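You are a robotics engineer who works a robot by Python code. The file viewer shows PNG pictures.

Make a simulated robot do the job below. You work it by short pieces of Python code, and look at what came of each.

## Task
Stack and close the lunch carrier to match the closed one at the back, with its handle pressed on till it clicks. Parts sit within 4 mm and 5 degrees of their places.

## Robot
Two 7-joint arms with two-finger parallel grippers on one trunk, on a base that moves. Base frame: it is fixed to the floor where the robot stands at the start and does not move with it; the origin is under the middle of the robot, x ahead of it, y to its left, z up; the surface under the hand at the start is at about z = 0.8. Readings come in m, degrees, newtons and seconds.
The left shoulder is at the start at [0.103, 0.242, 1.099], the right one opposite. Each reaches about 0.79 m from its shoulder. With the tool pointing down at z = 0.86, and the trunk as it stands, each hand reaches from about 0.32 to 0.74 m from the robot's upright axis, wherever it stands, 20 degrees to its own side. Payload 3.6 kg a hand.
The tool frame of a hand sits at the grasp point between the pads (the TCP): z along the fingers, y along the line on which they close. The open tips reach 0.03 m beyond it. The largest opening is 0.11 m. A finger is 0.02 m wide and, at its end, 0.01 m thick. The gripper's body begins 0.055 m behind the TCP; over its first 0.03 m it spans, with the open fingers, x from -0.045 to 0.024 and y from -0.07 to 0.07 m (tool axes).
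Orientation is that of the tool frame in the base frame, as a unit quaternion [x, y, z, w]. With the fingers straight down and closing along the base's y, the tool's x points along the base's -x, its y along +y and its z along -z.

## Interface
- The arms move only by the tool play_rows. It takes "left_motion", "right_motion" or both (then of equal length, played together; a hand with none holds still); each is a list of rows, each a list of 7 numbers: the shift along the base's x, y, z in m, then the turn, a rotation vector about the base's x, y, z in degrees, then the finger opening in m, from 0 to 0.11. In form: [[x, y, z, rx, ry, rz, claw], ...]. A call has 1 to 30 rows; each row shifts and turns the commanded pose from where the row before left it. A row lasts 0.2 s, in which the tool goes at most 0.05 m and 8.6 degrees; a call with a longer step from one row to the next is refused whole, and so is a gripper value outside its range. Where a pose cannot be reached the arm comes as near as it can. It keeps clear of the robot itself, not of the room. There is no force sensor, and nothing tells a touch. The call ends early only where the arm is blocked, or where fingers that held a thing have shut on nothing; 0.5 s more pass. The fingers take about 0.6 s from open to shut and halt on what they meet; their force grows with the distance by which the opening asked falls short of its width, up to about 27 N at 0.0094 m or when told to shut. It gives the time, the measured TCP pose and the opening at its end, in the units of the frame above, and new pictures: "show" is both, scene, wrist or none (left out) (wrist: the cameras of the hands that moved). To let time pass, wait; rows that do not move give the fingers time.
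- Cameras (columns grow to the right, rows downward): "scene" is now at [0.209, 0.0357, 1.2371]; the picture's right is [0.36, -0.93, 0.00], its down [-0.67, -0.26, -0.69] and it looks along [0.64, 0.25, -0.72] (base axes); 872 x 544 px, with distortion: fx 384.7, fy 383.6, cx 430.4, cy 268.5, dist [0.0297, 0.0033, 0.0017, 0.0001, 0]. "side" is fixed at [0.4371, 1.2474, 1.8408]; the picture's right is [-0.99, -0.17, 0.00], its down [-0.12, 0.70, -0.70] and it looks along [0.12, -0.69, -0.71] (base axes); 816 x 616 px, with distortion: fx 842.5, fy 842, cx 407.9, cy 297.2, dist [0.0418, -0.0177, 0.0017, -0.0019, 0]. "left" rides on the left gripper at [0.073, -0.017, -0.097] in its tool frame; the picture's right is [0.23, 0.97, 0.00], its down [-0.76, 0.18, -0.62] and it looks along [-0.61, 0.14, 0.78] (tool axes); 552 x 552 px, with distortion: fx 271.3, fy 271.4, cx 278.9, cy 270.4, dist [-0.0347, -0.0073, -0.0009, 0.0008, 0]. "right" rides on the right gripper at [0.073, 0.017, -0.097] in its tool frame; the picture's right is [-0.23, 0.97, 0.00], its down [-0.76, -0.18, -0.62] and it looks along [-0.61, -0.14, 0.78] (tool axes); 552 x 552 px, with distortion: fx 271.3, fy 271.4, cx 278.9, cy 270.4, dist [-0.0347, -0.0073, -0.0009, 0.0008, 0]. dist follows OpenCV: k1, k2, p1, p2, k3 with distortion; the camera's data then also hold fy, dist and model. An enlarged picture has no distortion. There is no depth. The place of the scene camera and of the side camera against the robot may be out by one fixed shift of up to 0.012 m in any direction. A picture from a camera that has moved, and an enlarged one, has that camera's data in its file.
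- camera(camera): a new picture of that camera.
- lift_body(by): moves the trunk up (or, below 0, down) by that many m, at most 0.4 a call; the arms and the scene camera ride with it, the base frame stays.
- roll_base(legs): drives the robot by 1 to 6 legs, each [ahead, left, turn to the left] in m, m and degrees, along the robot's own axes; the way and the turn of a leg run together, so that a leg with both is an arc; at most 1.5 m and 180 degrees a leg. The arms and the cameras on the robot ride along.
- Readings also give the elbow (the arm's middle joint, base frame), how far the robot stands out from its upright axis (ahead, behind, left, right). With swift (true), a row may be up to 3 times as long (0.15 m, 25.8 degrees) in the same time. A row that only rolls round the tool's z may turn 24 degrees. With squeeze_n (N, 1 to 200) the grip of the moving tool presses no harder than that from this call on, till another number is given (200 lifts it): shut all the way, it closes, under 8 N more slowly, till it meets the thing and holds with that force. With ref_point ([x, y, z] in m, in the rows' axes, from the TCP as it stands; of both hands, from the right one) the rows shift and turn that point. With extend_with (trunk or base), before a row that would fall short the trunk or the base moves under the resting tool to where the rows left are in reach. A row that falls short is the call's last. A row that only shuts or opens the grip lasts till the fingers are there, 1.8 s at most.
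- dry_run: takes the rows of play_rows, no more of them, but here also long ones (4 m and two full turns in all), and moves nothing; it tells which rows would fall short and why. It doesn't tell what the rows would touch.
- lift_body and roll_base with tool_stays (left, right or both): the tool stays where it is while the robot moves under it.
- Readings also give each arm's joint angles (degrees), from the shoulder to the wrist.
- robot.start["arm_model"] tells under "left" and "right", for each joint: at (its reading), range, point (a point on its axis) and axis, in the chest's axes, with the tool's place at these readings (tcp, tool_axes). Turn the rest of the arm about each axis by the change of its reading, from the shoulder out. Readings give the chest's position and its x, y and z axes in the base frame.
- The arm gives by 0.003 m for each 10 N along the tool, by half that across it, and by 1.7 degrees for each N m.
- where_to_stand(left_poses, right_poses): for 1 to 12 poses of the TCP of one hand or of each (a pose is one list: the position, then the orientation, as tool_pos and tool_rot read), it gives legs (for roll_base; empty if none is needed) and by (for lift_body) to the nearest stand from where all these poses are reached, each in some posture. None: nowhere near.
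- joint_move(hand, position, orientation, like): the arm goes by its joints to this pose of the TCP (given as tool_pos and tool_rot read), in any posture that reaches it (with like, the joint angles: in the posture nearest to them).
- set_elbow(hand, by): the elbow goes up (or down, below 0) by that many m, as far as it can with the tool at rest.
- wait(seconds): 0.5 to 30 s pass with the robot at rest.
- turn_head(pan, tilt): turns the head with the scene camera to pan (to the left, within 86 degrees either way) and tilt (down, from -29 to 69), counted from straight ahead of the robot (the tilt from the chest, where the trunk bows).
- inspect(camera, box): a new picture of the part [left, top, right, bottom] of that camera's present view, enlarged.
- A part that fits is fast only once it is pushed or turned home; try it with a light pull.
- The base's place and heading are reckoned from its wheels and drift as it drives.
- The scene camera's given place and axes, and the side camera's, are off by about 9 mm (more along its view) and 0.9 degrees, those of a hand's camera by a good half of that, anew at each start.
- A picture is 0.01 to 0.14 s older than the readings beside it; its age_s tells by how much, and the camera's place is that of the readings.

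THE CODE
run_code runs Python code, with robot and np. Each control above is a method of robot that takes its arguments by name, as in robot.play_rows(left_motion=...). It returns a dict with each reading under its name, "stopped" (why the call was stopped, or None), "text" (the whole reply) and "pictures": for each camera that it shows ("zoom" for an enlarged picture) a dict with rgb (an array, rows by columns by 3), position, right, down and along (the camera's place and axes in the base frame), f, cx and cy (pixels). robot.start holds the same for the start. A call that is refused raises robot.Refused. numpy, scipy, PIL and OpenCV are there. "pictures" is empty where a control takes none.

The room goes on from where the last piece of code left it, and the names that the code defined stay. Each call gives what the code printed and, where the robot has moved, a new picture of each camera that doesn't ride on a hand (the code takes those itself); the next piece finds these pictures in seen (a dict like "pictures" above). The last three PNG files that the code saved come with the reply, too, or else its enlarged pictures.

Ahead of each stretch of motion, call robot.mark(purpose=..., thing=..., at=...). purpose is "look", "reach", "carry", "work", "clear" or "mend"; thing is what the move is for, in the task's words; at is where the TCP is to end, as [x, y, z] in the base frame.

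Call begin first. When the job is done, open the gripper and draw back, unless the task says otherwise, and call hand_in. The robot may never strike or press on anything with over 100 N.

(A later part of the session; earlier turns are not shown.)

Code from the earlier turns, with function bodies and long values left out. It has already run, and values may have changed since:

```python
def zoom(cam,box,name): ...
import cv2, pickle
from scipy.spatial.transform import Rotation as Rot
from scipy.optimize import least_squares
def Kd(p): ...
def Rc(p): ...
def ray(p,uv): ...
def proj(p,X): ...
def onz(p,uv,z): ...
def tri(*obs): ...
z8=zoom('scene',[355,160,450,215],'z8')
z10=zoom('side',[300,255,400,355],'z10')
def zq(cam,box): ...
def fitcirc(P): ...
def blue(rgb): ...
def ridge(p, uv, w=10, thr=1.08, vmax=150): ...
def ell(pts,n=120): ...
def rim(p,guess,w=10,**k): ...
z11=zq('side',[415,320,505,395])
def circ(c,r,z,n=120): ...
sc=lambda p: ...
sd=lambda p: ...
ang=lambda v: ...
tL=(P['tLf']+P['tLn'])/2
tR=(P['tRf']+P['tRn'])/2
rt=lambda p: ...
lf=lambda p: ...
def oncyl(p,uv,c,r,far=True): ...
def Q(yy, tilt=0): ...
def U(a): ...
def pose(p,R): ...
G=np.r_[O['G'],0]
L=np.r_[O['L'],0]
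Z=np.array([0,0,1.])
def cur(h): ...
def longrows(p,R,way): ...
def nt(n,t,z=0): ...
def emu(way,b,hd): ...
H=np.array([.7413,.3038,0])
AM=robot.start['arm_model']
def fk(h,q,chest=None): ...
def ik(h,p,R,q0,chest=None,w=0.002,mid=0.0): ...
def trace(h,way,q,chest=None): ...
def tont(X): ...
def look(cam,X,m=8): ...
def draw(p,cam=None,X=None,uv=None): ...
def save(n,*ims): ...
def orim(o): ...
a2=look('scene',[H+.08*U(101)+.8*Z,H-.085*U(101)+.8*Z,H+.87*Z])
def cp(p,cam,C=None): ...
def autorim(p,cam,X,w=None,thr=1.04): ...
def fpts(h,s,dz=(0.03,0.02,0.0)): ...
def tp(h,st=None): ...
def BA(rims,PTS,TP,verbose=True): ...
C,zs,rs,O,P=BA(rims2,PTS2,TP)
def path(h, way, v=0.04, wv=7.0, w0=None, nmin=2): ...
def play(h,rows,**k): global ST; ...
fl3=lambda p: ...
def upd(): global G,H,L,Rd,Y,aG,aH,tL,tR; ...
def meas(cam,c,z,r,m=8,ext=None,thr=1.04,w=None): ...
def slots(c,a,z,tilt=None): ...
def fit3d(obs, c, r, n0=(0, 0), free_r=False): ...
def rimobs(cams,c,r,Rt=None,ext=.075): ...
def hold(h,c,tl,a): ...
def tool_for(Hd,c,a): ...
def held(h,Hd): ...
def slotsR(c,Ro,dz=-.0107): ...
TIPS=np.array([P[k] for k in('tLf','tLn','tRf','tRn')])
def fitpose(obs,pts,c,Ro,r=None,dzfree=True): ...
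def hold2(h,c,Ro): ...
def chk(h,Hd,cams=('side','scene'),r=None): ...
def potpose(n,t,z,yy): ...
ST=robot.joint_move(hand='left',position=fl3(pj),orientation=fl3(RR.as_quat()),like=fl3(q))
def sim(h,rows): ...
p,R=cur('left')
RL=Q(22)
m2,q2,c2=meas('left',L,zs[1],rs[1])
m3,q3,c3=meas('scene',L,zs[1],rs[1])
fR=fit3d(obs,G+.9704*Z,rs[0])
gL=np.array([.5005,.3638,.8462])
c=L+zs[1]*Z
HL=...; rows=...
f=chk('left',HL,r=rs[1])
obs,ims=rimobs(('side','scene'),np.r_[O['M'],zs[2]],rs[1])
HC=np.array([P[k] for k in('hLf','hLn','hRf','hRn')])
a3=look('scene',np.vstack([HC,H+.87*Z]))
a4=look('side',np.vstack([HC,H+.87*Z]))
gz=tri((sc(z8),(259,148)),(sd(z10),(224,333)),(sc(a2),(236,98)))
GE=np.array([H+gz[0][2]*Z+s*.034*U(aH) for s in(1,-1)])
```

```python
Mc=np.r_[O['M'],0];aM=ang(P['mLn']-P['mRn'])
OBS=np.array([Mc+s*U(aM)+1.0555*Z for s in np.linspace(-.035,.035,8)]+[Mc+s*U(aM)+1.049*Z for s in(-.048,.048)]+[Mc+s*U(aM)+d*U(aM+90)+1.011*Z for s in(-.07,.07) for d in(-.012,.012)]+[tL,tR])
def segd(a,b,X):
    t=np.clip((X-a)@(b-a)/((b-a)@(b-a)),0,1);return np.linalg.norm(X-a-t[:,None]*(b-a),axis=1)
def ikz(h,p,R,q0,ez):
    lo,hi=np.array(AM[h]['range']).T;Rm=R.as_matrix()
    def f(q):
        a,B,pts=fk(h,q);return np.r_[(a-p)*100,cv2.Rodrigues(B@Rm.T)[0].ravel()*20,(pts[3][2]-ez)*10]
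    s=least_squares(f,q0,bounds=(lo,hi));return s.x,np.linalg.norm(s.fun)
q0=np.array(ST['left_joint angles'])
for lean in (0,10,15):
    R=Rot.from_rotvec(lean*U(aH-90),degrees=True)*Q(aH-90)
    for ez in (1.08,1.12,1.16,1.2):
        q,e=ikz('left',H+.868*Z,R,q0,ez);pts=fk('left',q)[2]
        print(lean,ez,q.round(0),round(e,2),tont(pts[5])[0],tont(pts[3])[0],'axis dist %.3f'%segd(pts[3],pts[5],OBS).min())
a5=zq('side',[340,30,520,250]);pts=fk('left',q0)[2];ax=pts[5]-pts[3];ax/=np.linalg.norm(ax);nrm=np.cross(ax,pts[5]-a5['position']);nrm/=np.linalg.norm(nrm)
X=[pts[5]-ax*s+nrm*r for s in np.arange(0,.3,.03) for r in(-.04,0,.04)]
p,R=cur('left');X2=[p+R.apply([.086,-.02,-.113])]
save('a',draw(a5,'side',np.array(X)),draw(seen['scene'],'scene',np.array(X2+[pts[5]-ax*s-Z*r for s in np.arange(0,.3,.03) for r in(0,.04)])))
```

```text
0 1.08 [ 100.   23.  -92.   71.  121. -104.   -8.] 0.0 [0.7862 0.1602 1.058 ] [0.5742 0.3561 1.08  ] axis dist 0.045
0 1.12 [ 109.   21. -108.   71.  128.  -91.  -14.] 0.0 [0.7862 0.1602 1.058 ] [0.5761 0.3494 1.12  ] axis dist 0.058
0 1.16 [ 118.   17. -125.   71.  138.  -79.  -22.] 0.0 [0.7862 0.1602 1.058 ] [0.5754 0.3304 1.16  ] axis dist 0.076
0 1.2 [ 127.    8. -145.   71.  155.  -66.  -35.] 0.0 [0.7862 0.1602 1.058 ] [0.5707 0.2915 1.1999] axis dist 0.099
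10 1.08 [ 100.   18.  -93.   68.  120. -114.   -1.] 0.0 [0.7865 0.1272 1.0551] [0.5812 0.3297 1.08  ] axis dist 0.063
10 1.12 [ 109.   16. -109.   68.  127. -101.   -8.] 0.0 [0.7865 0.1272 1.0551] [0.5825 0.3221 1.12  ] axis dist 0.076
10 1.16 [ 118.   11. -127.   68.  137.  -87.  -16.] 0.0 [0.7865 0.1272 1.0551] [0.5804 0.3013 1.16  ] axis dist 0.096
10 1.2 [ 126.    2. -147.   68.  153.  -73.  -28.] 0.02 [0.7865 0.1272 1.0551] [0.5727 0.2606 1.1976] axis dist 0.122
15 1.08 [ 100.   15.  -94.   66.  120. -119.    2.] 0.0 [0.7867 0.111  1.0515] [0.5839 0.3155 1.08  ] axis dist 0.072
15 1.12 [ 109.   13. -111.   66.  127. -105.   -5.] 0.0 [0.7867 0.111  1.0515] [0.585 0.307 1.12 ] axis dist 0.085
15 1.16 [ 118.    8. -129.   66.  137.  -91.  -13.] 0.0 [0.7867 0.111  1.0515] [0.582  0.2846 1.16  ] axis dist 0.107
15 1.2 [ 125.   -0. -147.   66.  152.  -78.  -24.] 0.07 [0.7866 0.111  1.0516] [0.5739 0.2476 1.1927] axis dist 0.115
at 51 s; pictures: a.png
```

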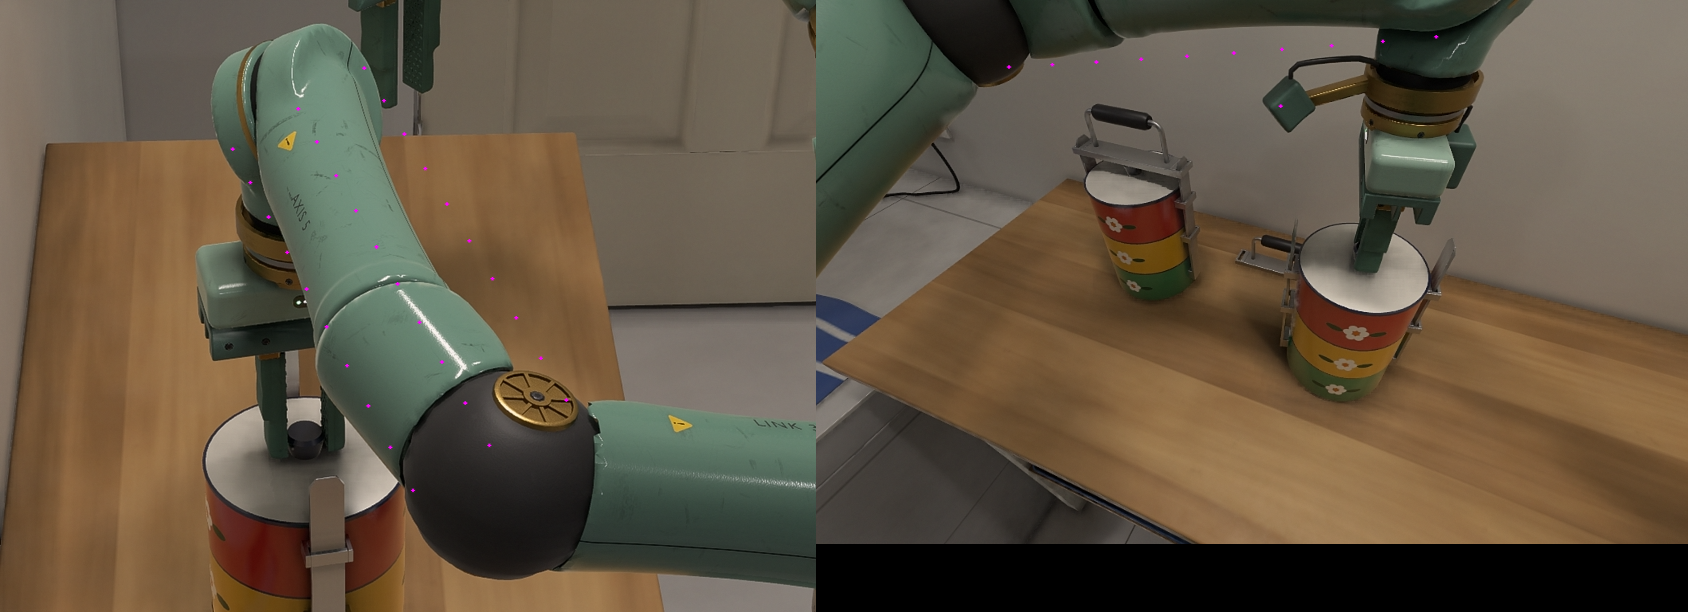

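```python
p,R=cur('left');RH=Q(aH-90);gH=H+.866*Z
rows=path('left',[(p+.06*Z,R,.036),(H+1.07*Z,RH,.036),(H+1.0*Z,RH,.036)],w0=.036)
print([ (tont(a)[0].round(3).tolist()) for a,_ in sim('left',rows)],robot.dry_run(left_motion=rows)['text'])
robot.mark(purpose='clear',thing='lid of the lunch carrier',at=fl3(p))
play('left',[[0,0,0,0,0,0,.036]])
robot.mark(purpose='reach',thing='handle of the lunch carrier',at=fl3(gH))
play('left',rows)
q1_,e=ikz('left',gH,RH,np.array(ST['left_joint angles']),1.18);pts=fk('left',q1_)[2];print(q1_,segd(pts[4],pts[5],OBS).min())
q2_,e=ik('left',*cur('left'),q1_);by=fk('left',q2_)[2][3][2]-ST['left_elbow'][2];print(q2_,by)
ST=robot.set_elbow(hand='left',by=float(by));print(ST['text'])
obs,ims=rimobs(('side','scene'),G+zs[2]*Z,rs[1]);print('lid',fit3d(obs,G+zs[2]*Z,rs[1]))
a3=look('left',np.vstack([HC,H+.87*Z]));fl=robot.camera(camera='left')['pictures']['left'];save('a',draw(a3,'left',np.vstack([HC,GE])),draw(fl))
```

```text
[[0.665, 0.05, 1.024], [0.675, 0.059, 1.051], [0.701, 0.083, 1.068], [0.73, 0.109, 1.071], [0.758, 0.135, 1.063], [0.78, 0.154, 1.038], [0.786, 0.16, 1.01], [0.786, 0.16, 1.0]] every row is in reach
rows 1 stopped None t 51.8 {'tool_pos': [0.6433, 0.1748, 1.0108], 'tool_rot': [0.557, 0.83, -0.001, 0.003], 'width': 0.0357, 'joint angles': [118.3, 16.2, -89.9, 93.0, 142.1, -114.0, 36.0], 'elbow': [0.5036, 0.4247, 1.1778]}
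rows 8 stopped None t 53.9 {'tool_pos': [0.7409, 0.308, 0.9993], 'tool_rot': [0.632, 0.775, 0.0, 0.001], 'width': 0.0357, 'joint angles': [110.2, 21.1, -83.7, 68.4, 136.5, -125.1, 2.3], 'elbow': [0.4971, 0.4527, 1.1378]}
[ 122.5324   12.911  -135.2113   70.9033  145.0416  -72.04    -28.3388] 0.08622947671809073
[ 135.2737   13.7094 -131.9493   68.7648  158.5379  -89.2757  -25.6326] 0.10684403886221361
time_s: 55.4
left_tool_pos: [0.7425, 0.3093, 0.9985]
left_tool_rot: [0.634, 0.774, 0.001, 0.0]
left_width: 0.0357
left_joint angles: [133.2, 14.7, -128.0, 68.1, 155.8, -92.1, -23.1]
left_elbow: [0.4772, 0.4211, 1.2364]
right_tool_pos: [0.6301, -0.0978, 1.0873]
right_tool_rot: [0.341, 0.94, -0.001, 0.0]
right_width: 0.0199
right_joint angles: [144.0, 53.4, -104.6, 115.4, -101.2, 119.3, -109.0]
right_elbow: [0.5147, -0.3605, 1.2289]
trunk travel left (down, up): [-0.216, 0.547]
robot x, y, heading: [0.1608, 0.0576, 11.0]
stands out: [0.672, 0.305, 0.378, 0.544]
chest position: [0.2461, 0.0721, 1.1037]
chest axes: [[0.9548, 0.1851, -0.2325], [-0.1905, 0.9817, -0.0005], [0.2282, 0.0447, 0.9726]]
head pan, tilt: [21.4, 46.3]
lid (array([0.6419, 0.1762, 0.9723]), array([-0.0652, -0.0043]), 0.11011155346698688)
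at 55 s; pictures: scene, side, a.png
```

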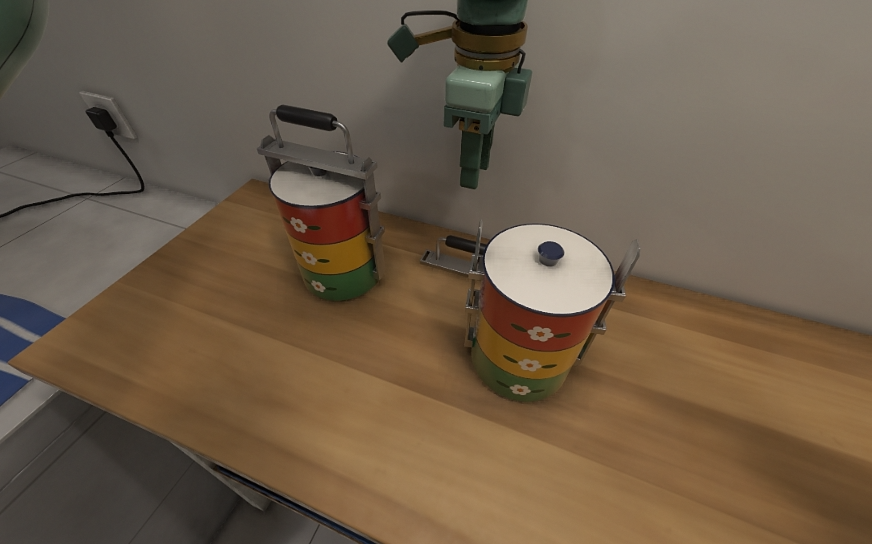

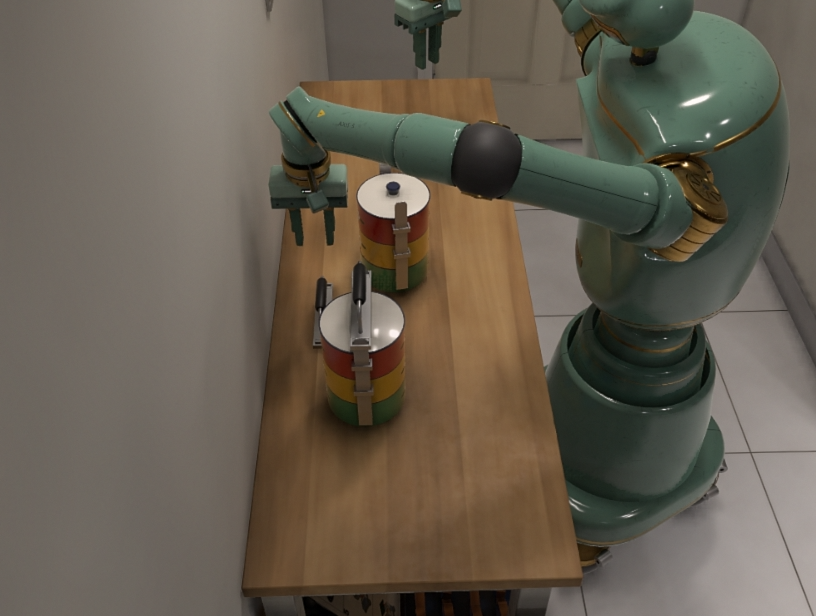

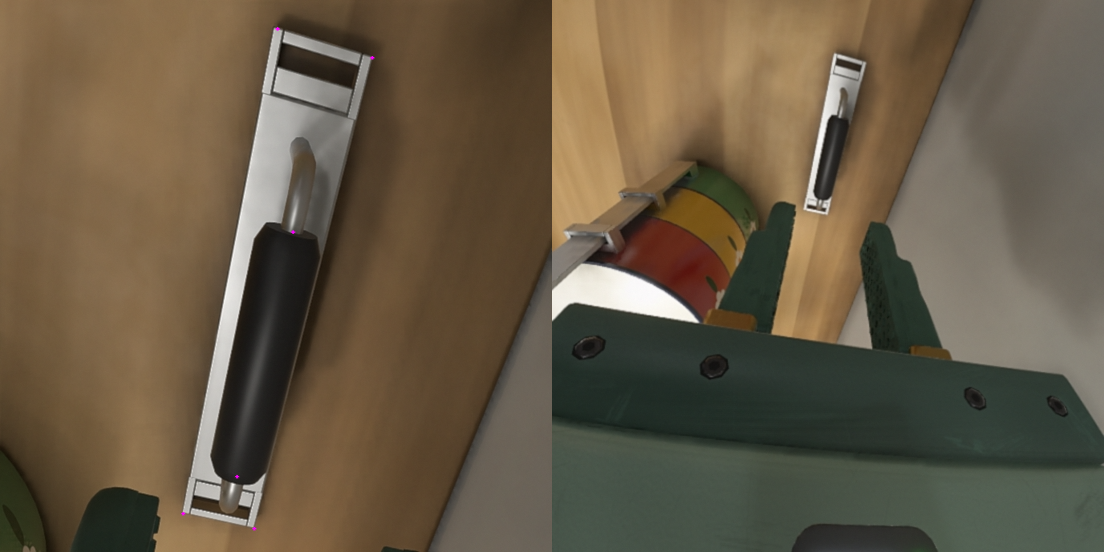

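```python
gH=H+.862*Z
def clear():
    pts=fk('left',ST['left_joint angles'])[2];d=segd(pts[4],pts[5],OBS).min();print('forearm axis to obstacles %.3f'%d);return d
play('left',[[-.0004,-.0007,-.012,0,0,0,.036],[-.0004,-.0007,-.03,0,0,0,.036],[0,0,-.03,0,0,0,.036],[0,0,-.02,0,0,0,.036],[0,0,-.008,0,0,0,.036]])
d=clear()
a3=look('left',np.vstack([HC,H+.87*Z]));a4=zq('side',[260,130,480,370]);save('a',draw(a3,'left',np.vstack([HC,GE])),draw(a4));print(gH)
```

```text
rows 5 stopped None t 56.7 {'tool_pos': [0.7413, 0.3067, 0.8998], 'tool_rot': [0.634, 0.774, 0.001, -0.001], 'width': 0.0357, 'joint angles': [119.1, 18.1, -120.0, 71.4, 137.9, -85.8, -18.9], 'elbow': [0.4996, 0.4405, 1.1688]}
forearm axis to obstacles 0.092
[0.7412 0.3072 0.862 ]
at 57 s; pictures: scene, side, a.png
```

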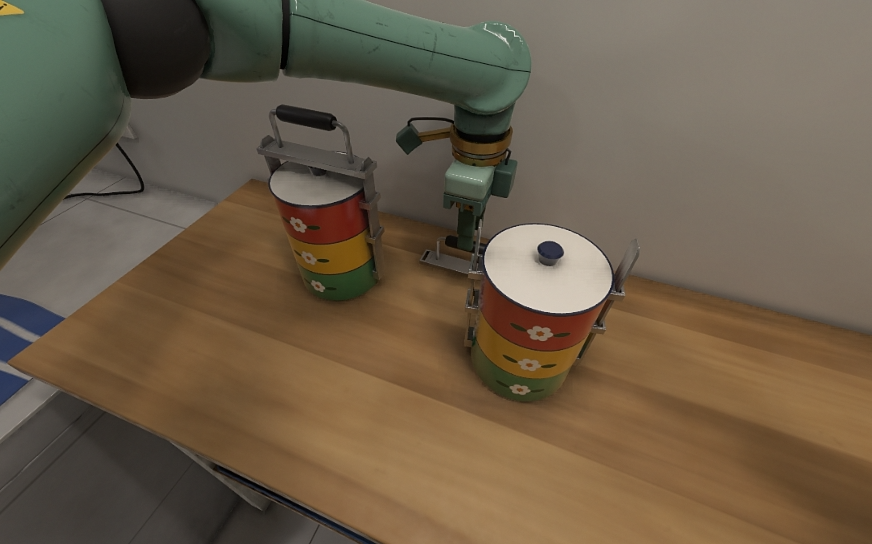

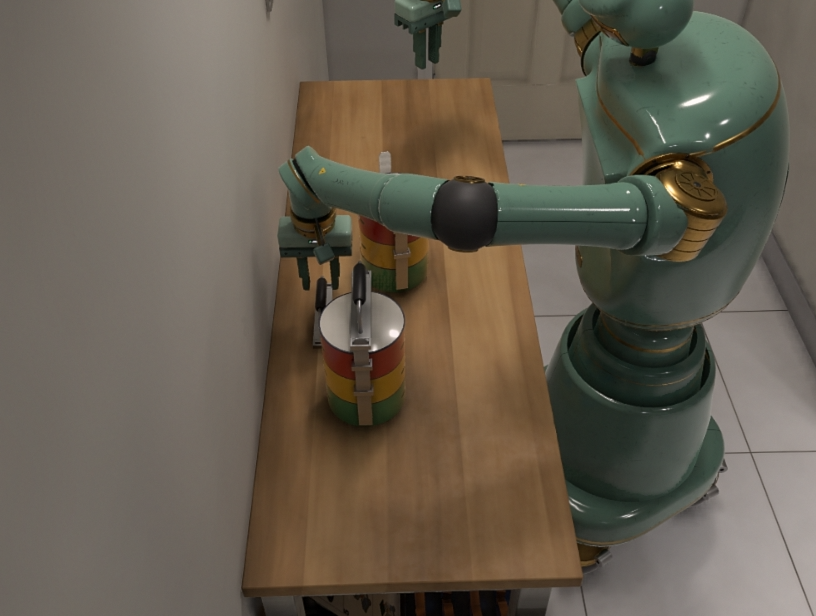

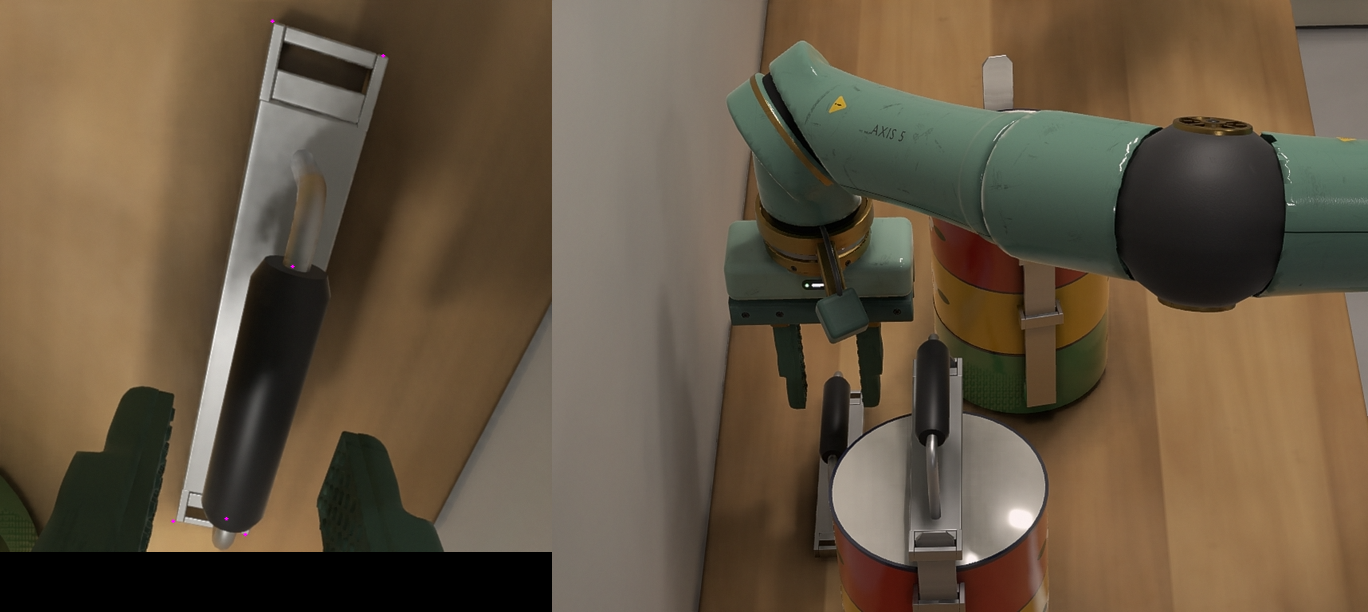

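```python
play('left',[[.0004,.0002,-.01,0,0,0,.036],[.0003,.0002,-.016,0,0,0,.036],[0,0,-.008,0,0,0,.032],[0,0,0,0,0,0,0]]);d=clear()
a3=look('left',np.vstack([HC,H+.87*Z]));a4=look('side',np.vstack([HC,H+.87*Z]));a5=look('scene',np.vstack([HC,H+.87*Z]));save('a',draw(a3,'left',HC),draw(a4,'side',HC));save('b',draw(a5,'scene',HC))
```

```text
rows 4 stopped None t 58.2 {'tool_pos': [0.741, 0.3051, 0.866], 'tool_rot': [0.634, 0.773, 0.0, -0.003], 'width': 0.0167, 'joint angles': [114.9, 17.6, -120.0, 70.1, 134.3, -83.0, -20.0], 'elbow': [0.5007, 0.4369, 1.1439]}
forearm axis to obstacles 0.067
at 58 s; pictures: scene, side, a.png, b.png
```

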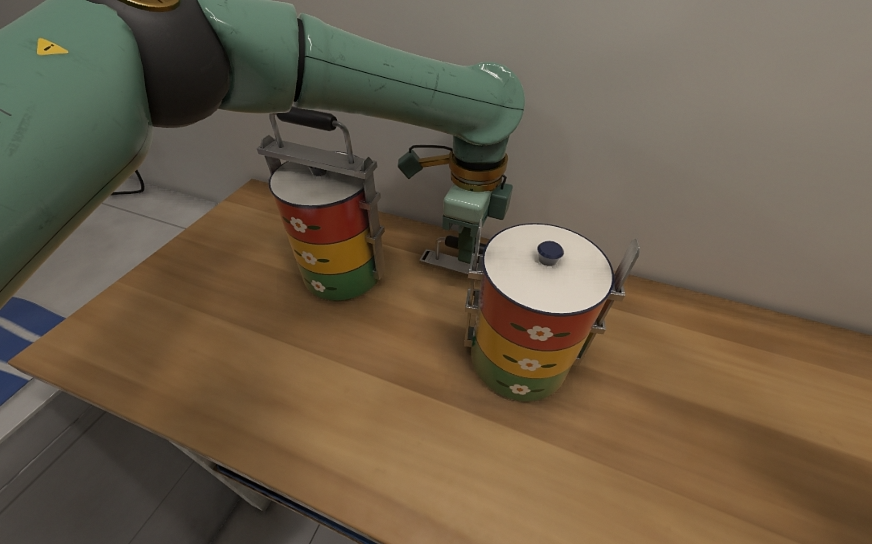

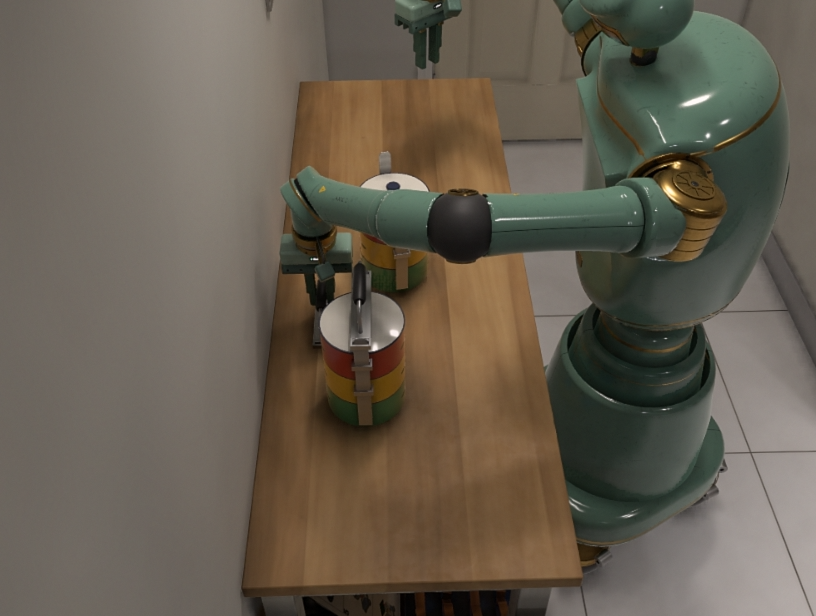

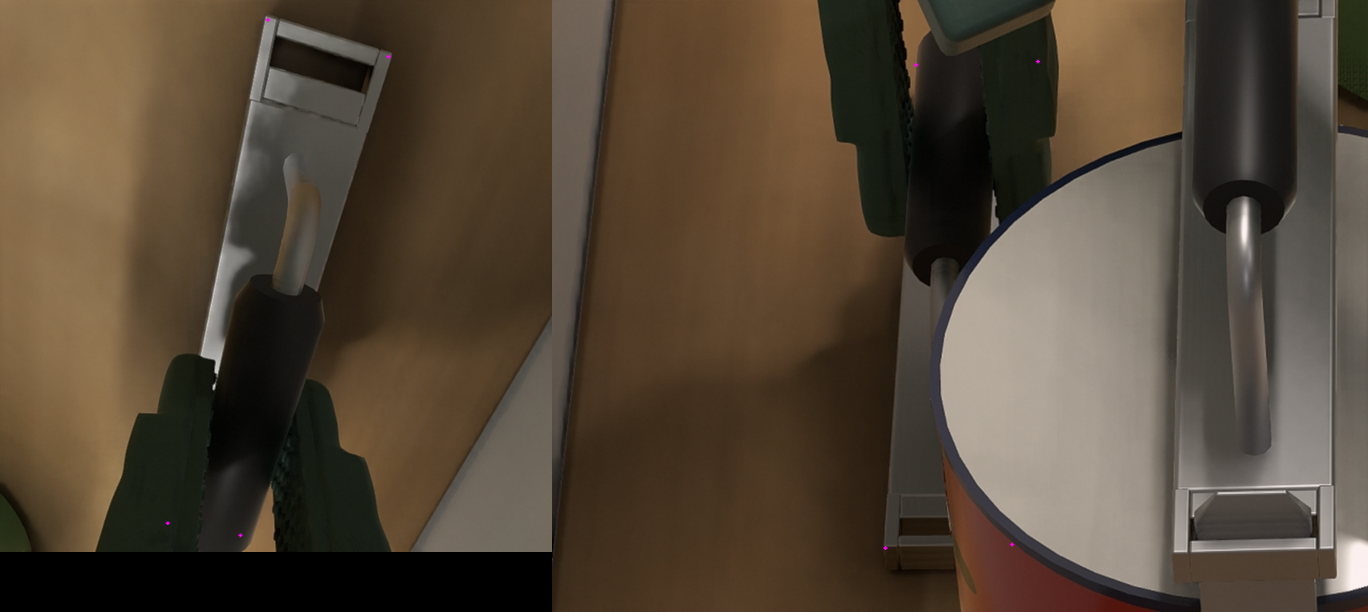

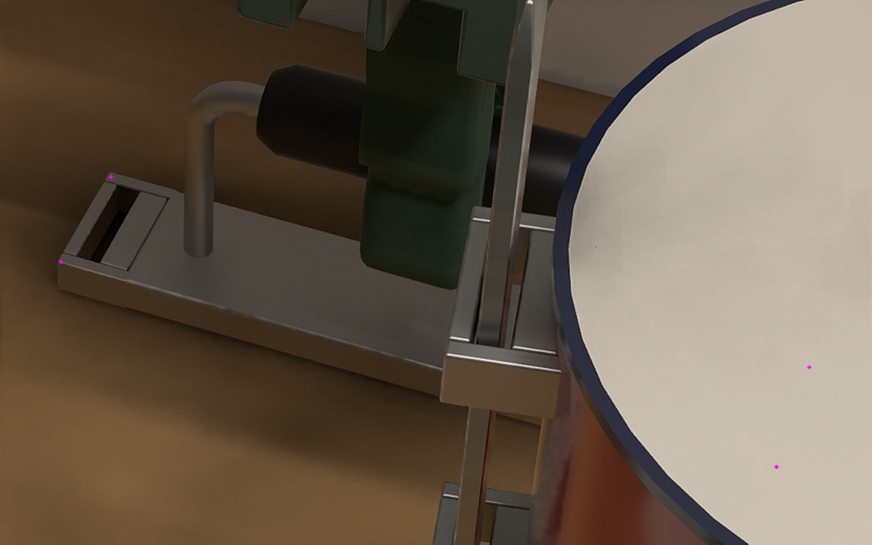

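```python
HH=hold('left',H+.8078*Z,(0,0),aH-180)
way=[(*tool_for(HH,x,a_),0) for x,a_ in [(H+.96*Z,aH-180),(H+1.05*Z,aH-180),(G+1.05*Z,aG-180),(G+1.027*Z,aG-180)]]
rows=path('left',way,v=.036,w0=0)
print([(tont(a+R.apply(HH[0]))[0].round(3).tolist()) for a,R in sim('left',rows)])
dr=robot.dry_run(left_motion=rows)['text'];print(dr)
def hview():
    c,Ro=held('left',HH);X=slotsR(c,Ro,0);print(c,ang(Ro.apply([1,0,0])))
    v={cam:look(cam,np.vstack([X,TIPS,G+.975*Z]),m=5) for cam in('scene','side','left')}
    T=TIPS*[1,1,0]+c[2]*Z
    save('a',draw(v['side'],'side',T),draw(v['left'],'left',T));save('b',draw(v['scene'],'scene',T));return v
if 'every row' in dr:
    robot.mark(purpose='carry',thing='handle of the lunch carrier',at=fl3(tool_for(HH,G+1.01*Z,aG-180)[0]))
    play('left',rows);v=hview()
```

```text
[[0.786, 0.16, 0.818], [0.786, 0.16, 0.847], [0.786, 0.16, 0.882], [0.786, 0.16, 0.917], [0.786, 0.16, 0.953], [0.786, 0.16, 0.988], [0.783, 0.157, 1.023], [0.763, 0.139, 1.044], [0.737, 0.115, 1.05], [0.71, 0.092, 1.05], [0.684, 0.068, 1.046], [0.667, 0.052, 1.035], [0.664, 0.05, 1.027]]
every row is in reach
rows 13 stopped None t 61.3 {'tool_pos': [0.6436, 0.1752, 1.0851], 'tool_rot': [0.565, 0.825, 0.003, -0.003], 'width': 0.0167, 'joint angles': [140.1, 12.3, -106.8, 85.9, 158.8, -104.4, 19.9], 'elbow': [0.4629, 0.4, 1.2785]}
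[0.6436 0.1776 1.0269] -68.50221390228552
at 61 s; pictures: scene, side, a.png, b.png
```

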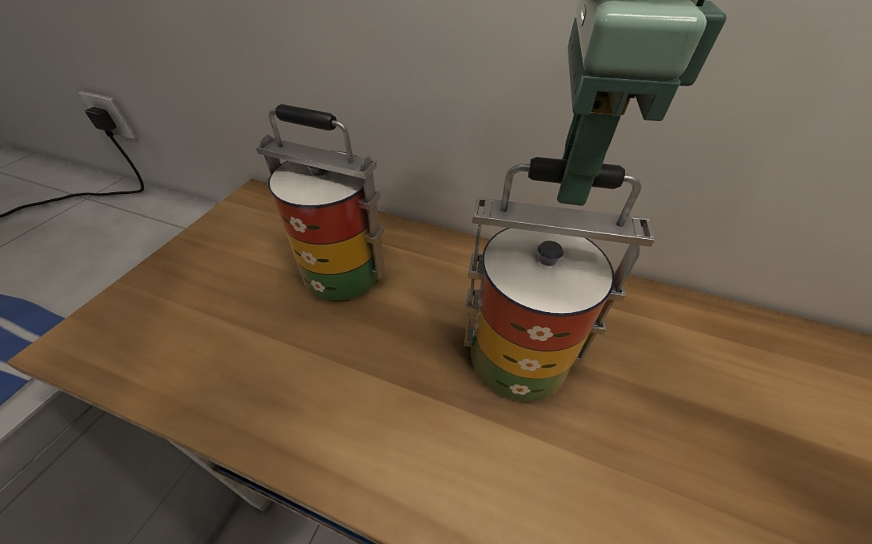

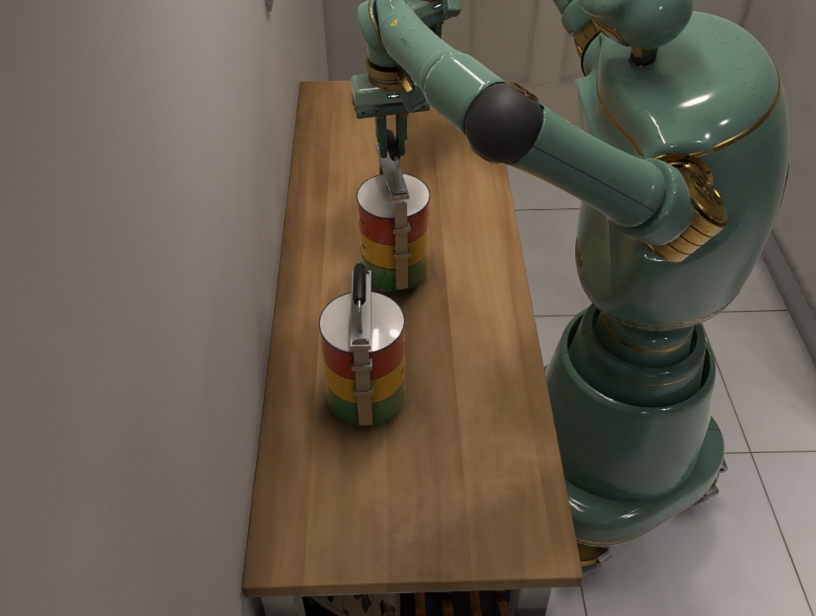

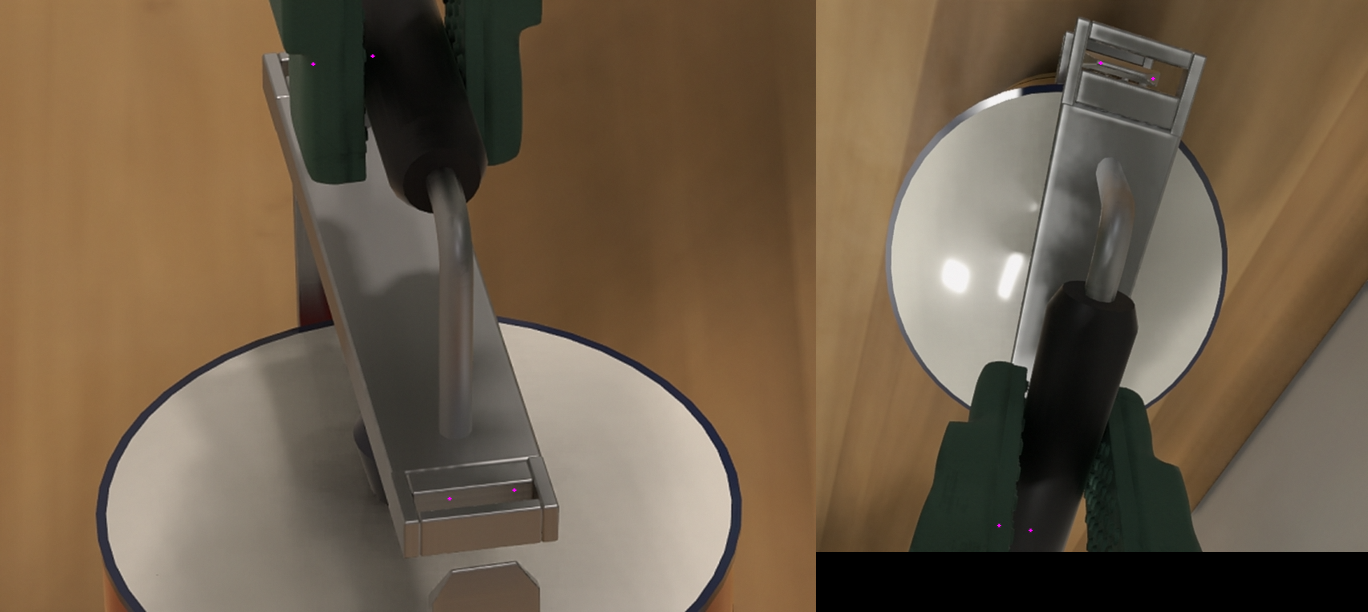

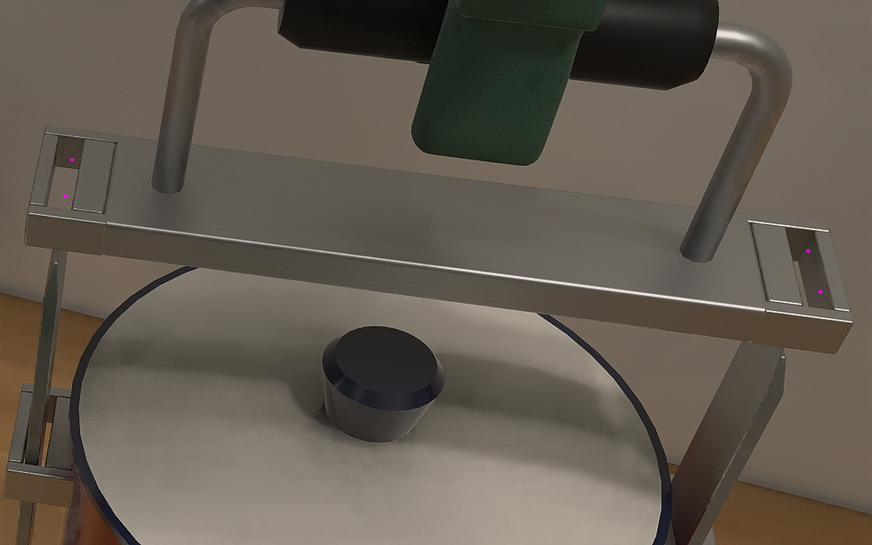

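```python
pc=sc(v['scene']);ps=sd(v['side'])
def hfit(v,s4,d3):
    pc=sc(v['scene']);ps=sd(v['side']);m=[(-.0727,.0133,0),(-.0727,-.0133,0),(.0727,.0133,0),(.0727,-.0133,0)]
    return fitpose([],[(pc,u,k) for u,k in zip(s4,m) if u]+[(ps,u,k) for u,k in zip(d3,m) if u],G+1.01*Z,Rot.from_euler('z',aG-180,degrees=True),dzfree=False)
c,Ro=hfit(v,[(46,126),(27,212),(826,222),(853,321)],[(404,522),(558,505),(263,56)])
HH=hold2('left',c,Ro);print(G)
p,R=cur('left');way=[(*tool_for(HH,G+z*Z,aG-180),0) for z in(1.023,1.018,1.013,1.009,1.007)]
rows=longrows(p,R,way);print(np.array(rows));play('left',rows);v=hview()
```

```text
centre [0.6436 0.1769 1.027 ] yaw -68.40 up [-0.0223 -0.0141  0.9997] extra [-0. -0.] max res 1.16
[0.6427 0.1757 0.    ]
[[ 0.0004 -0.0004 -0.004  -0.8082  1.2768 -0.0212  0.    ]
 [ 0.      0.     -0.005   0.      0.      0.      0.    ]
 [ 0.      0.     -0.005   0.      0.      0.      0.    ]
 [ 0.      0.     -0.004   0.      0.      0.      0.    ]
 [ 0.      0.     -0.002   0.      0.      0.      0.    ]]
rows 5 stopped None t 62.6 {'tool_pos': [0.644, 0.1745, 1.0642], 'tool_rot': [0.562, 0.827, -0.012, -0.007], 'width': 0.0167, 'joint angles': [138.3, 12.4, -108.2, 86.7, 157.4, -101.2, 18.7], 'elbow': [0.4665, 0.3986, 1.2696]}
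[0.6426 0.175  1.0061] -67.97592152155558
at 63 s; pictures: scene, side, a.png, b.png
```

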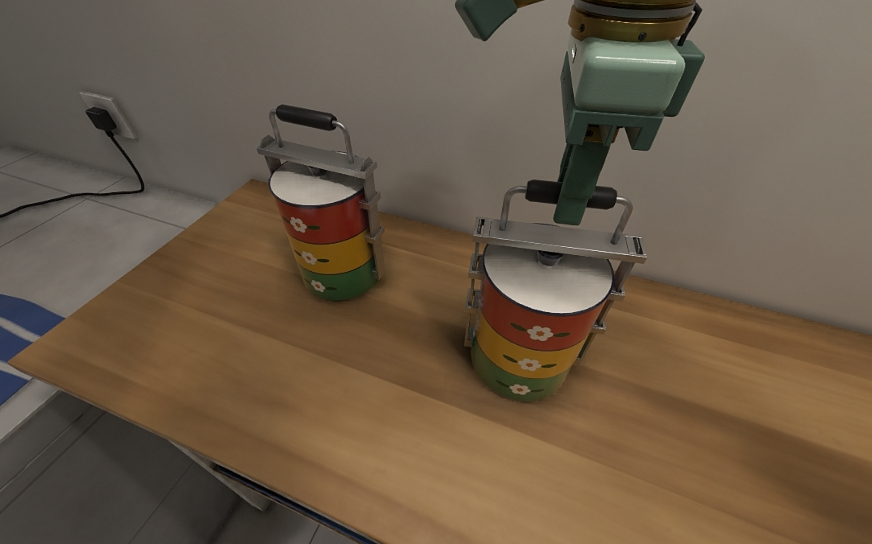

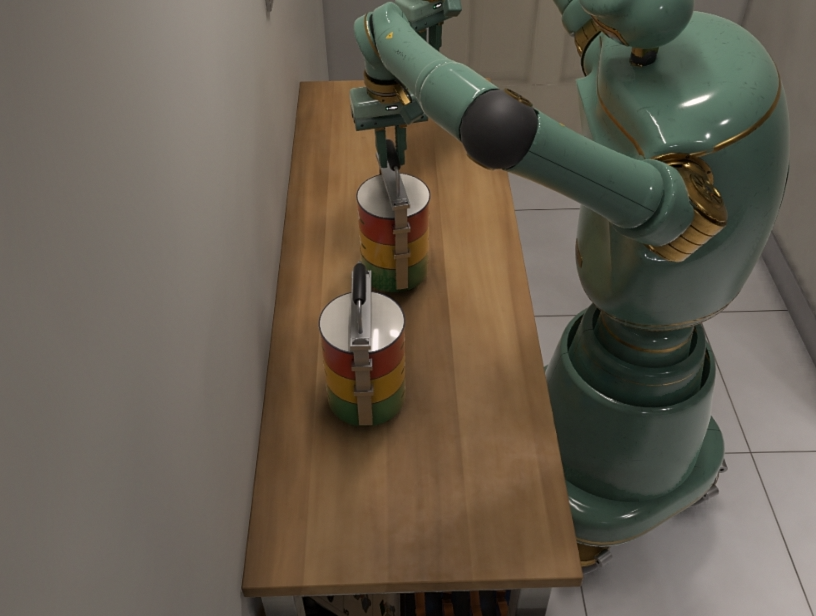

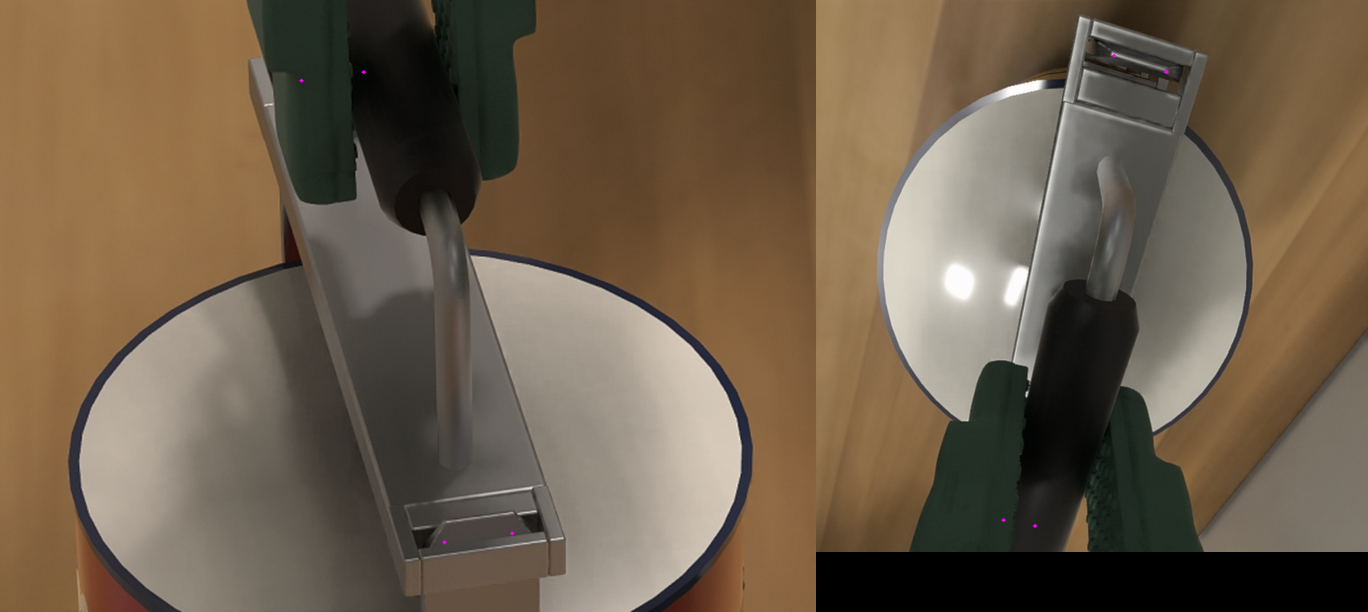

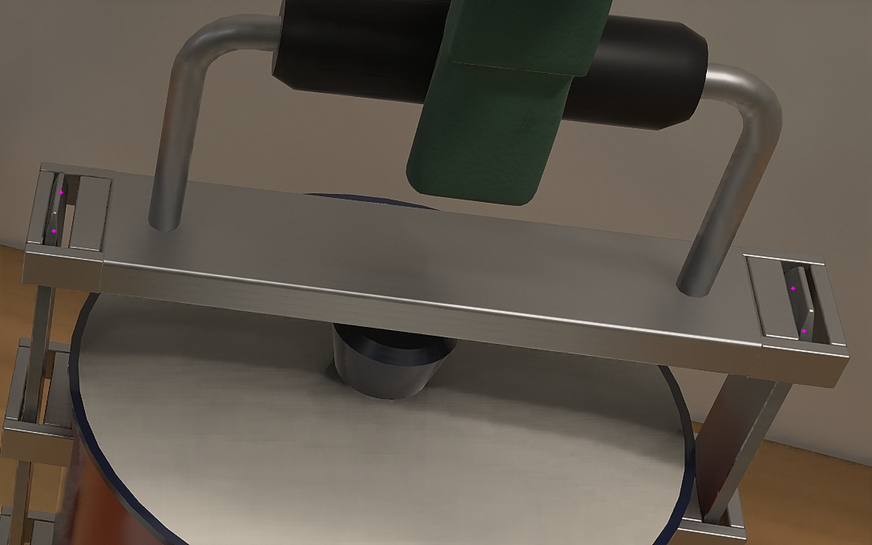

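```python
c,Ro=hfit(v,[(41,162),(24,250),(822,257),(850,357)],[(406,560),(565,539),(249,61)]);HH=hold2('left',c,Ro)
p0_=cur('left')[0]
robot.mark(purpose='work',thing='handle of the lunch carrier, pressed on till it clicks',at=fl3(p0_-.0065*Z))
play('left',[[0,0,-d,0,0,0,0] for d in(.003,.003,.003,.002,.002,0)]);print(ST['text']);v=hview()
```

```text
centre [0.6432 0.1751 1.0072] yaw -67.92 up [-0.0033 -0.0004  1.    ] extra [0.     0.0001] max res 0.72
rows 6 stopped None t 63.9 {'tool_pos': [0.6442, 0.1746, 1.0584], 'tool_rot': [0.561, 0.828, -0.009, -0.005], 'width': 0.0167, 'joint angles': [137.6, 12.7, -108.2, 87.6, 156.1, -100.3, 18.8], 'elbow': [0.4676, 0.4026, 1.2665]}
time_s: 63.9
left_tool_pos: [0.6442, 0.1746, 1.0584]
left_tool_rot: [0.561, 0.828, -0.009, -0.005]
left_width: 0.0167
left_joint angles: [137.6, 12.7, -108.2, 87.6, 156.1, -100.3, 18.8]
left_elbow: [0.4676, 0.4026, 1.2665]
right_tool_pos: [0.6298, -0.0984, 1.0879]
right_tool_rot: [0.341, 0.94, 0.0, 0.001]
right_width: 0.0199
right_joint angles: [144.6, 53.4, -105.2, 115.4, -100.8, 119.0, -109.1]
right_elbow: [0.5152, -0.3607, 1.2346]
left joints allow a turn about the tool's z of: [240.0, -160.0]
trunk travel left (down, up): [-0.216, 0.547]
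robot x, y, heading: [0.1608, 0.0576, 11.0]
stands out: [0.555, 0.305, 0.352, 0.545]
chest position: [0.247, 0.0719, 1.1047]
chest axes: [[0.9551, 0.1851, -0.2316], [-0.1903, 0.9817, -0.0001], [0.2273, 0.0442, 0.9728]]
head pan, tilt: [21.4, 46.3]
[0.6438 0.1754 1.0014] -67.75810462019479
at 64 s; pictures: scene, side, a.png, b.png
```

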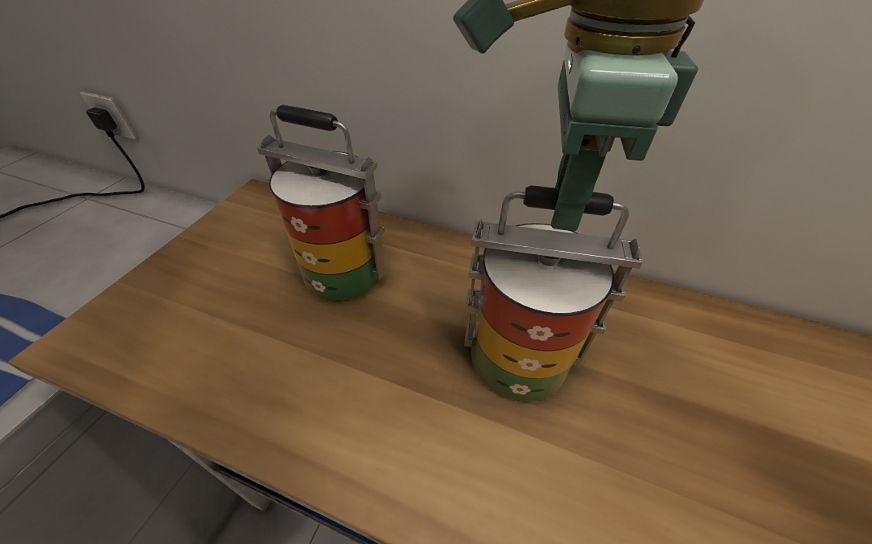

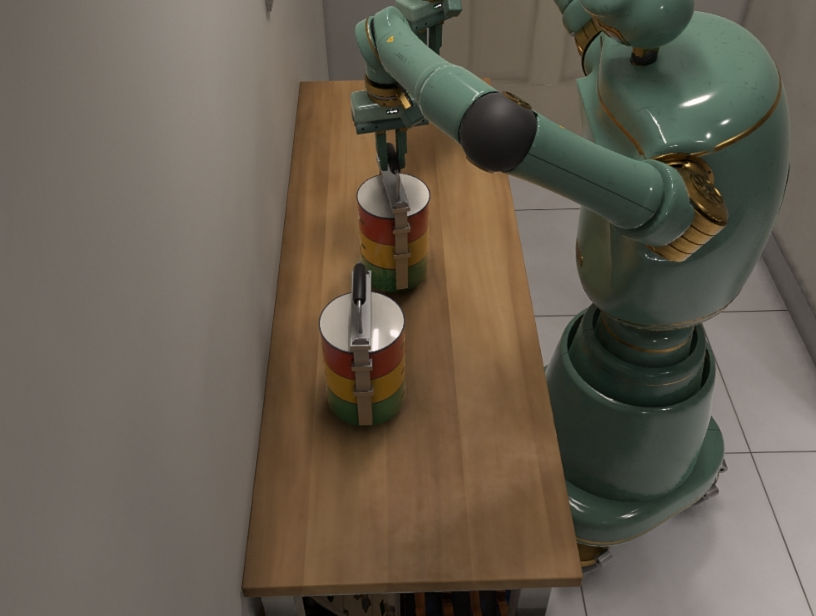

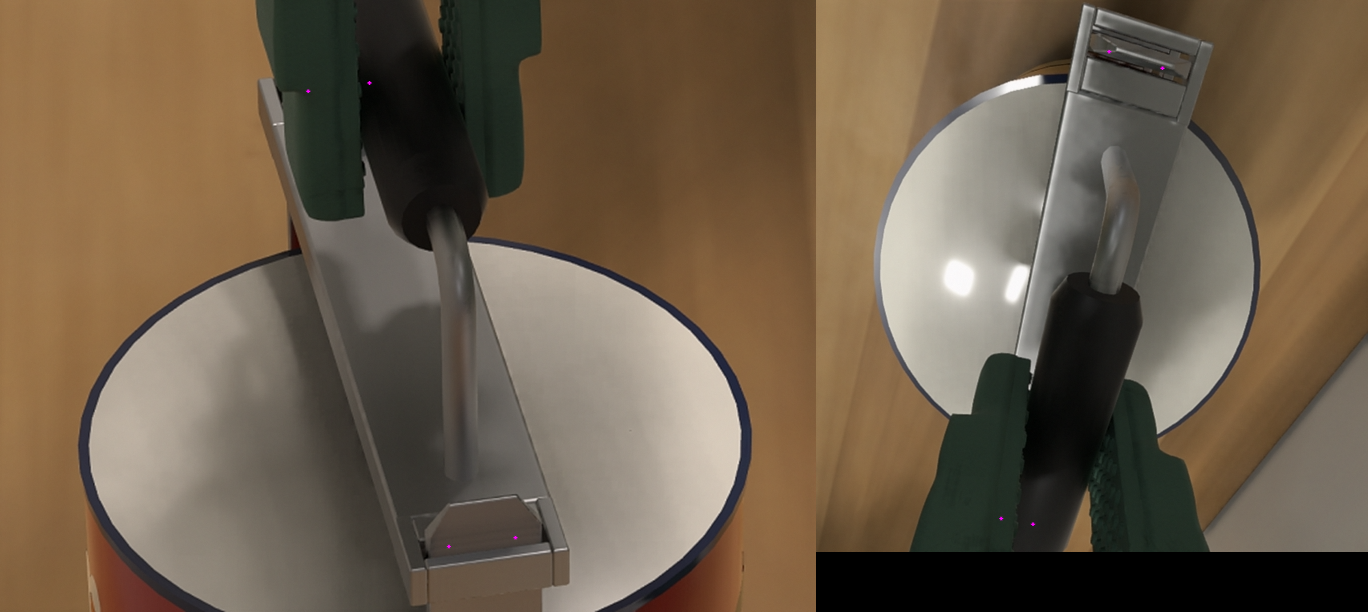

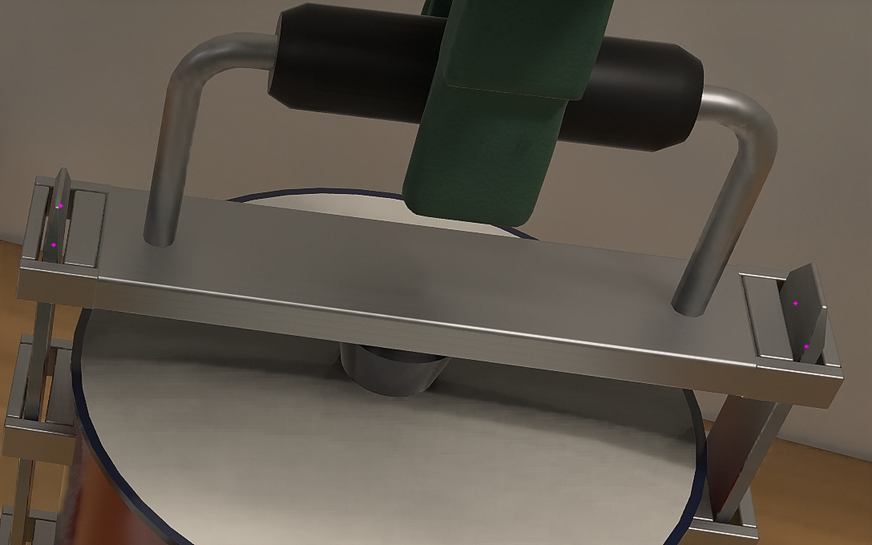

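```python
c,Ro=hfit(v,[(36,176),(18,267),(815,276),(843,379)],[(410,571),(569,550),(258,81)]);HH=hold2('left',c,Ro)
robot.mark(purpose='work',thing='handle of the lunch carrier, tried with a light pull',at=fl3(cur('left')[0]+.003*Z))
play('left',[[0,0,d,0,0,0,0] for d in(.004,.004,.0027,0)]);v=hview()
obs,ims=rimobs(('side','scene'),G+zs[2]*Z,rs[1]);print('lid',fit3d(obs,G+zs[2]*Z,rs[1]))
```

```text
centre [0.6429 0.1761 1.0014] yaw -67.97 up [-0.0095 -0.0082  0.9999] extra [0. 0.] max res 1.2
rows 4 stopped None t 64.8 {'tool_pos': [0.6445, 0.1745, 1.0584], 'tool_rot': [0.562, 0.827, -0.012, -0.006], 'width': 0.0167, 'joint angles': [137.8, 12.8, -108.1, 87.7, 156.3, -100.4, 19.0], 'elbow': [0.4676, 0.4026, 1.2665]}
[0.6429 0.1758 1.0014] -68.13415388627615
lid (array([0.642 , 0.176 , 0.9723]), array([-0.0192,  0.0623]), 0.1099437846619485)
at 65 s; pictures: scene, side, a.png, b.png
```

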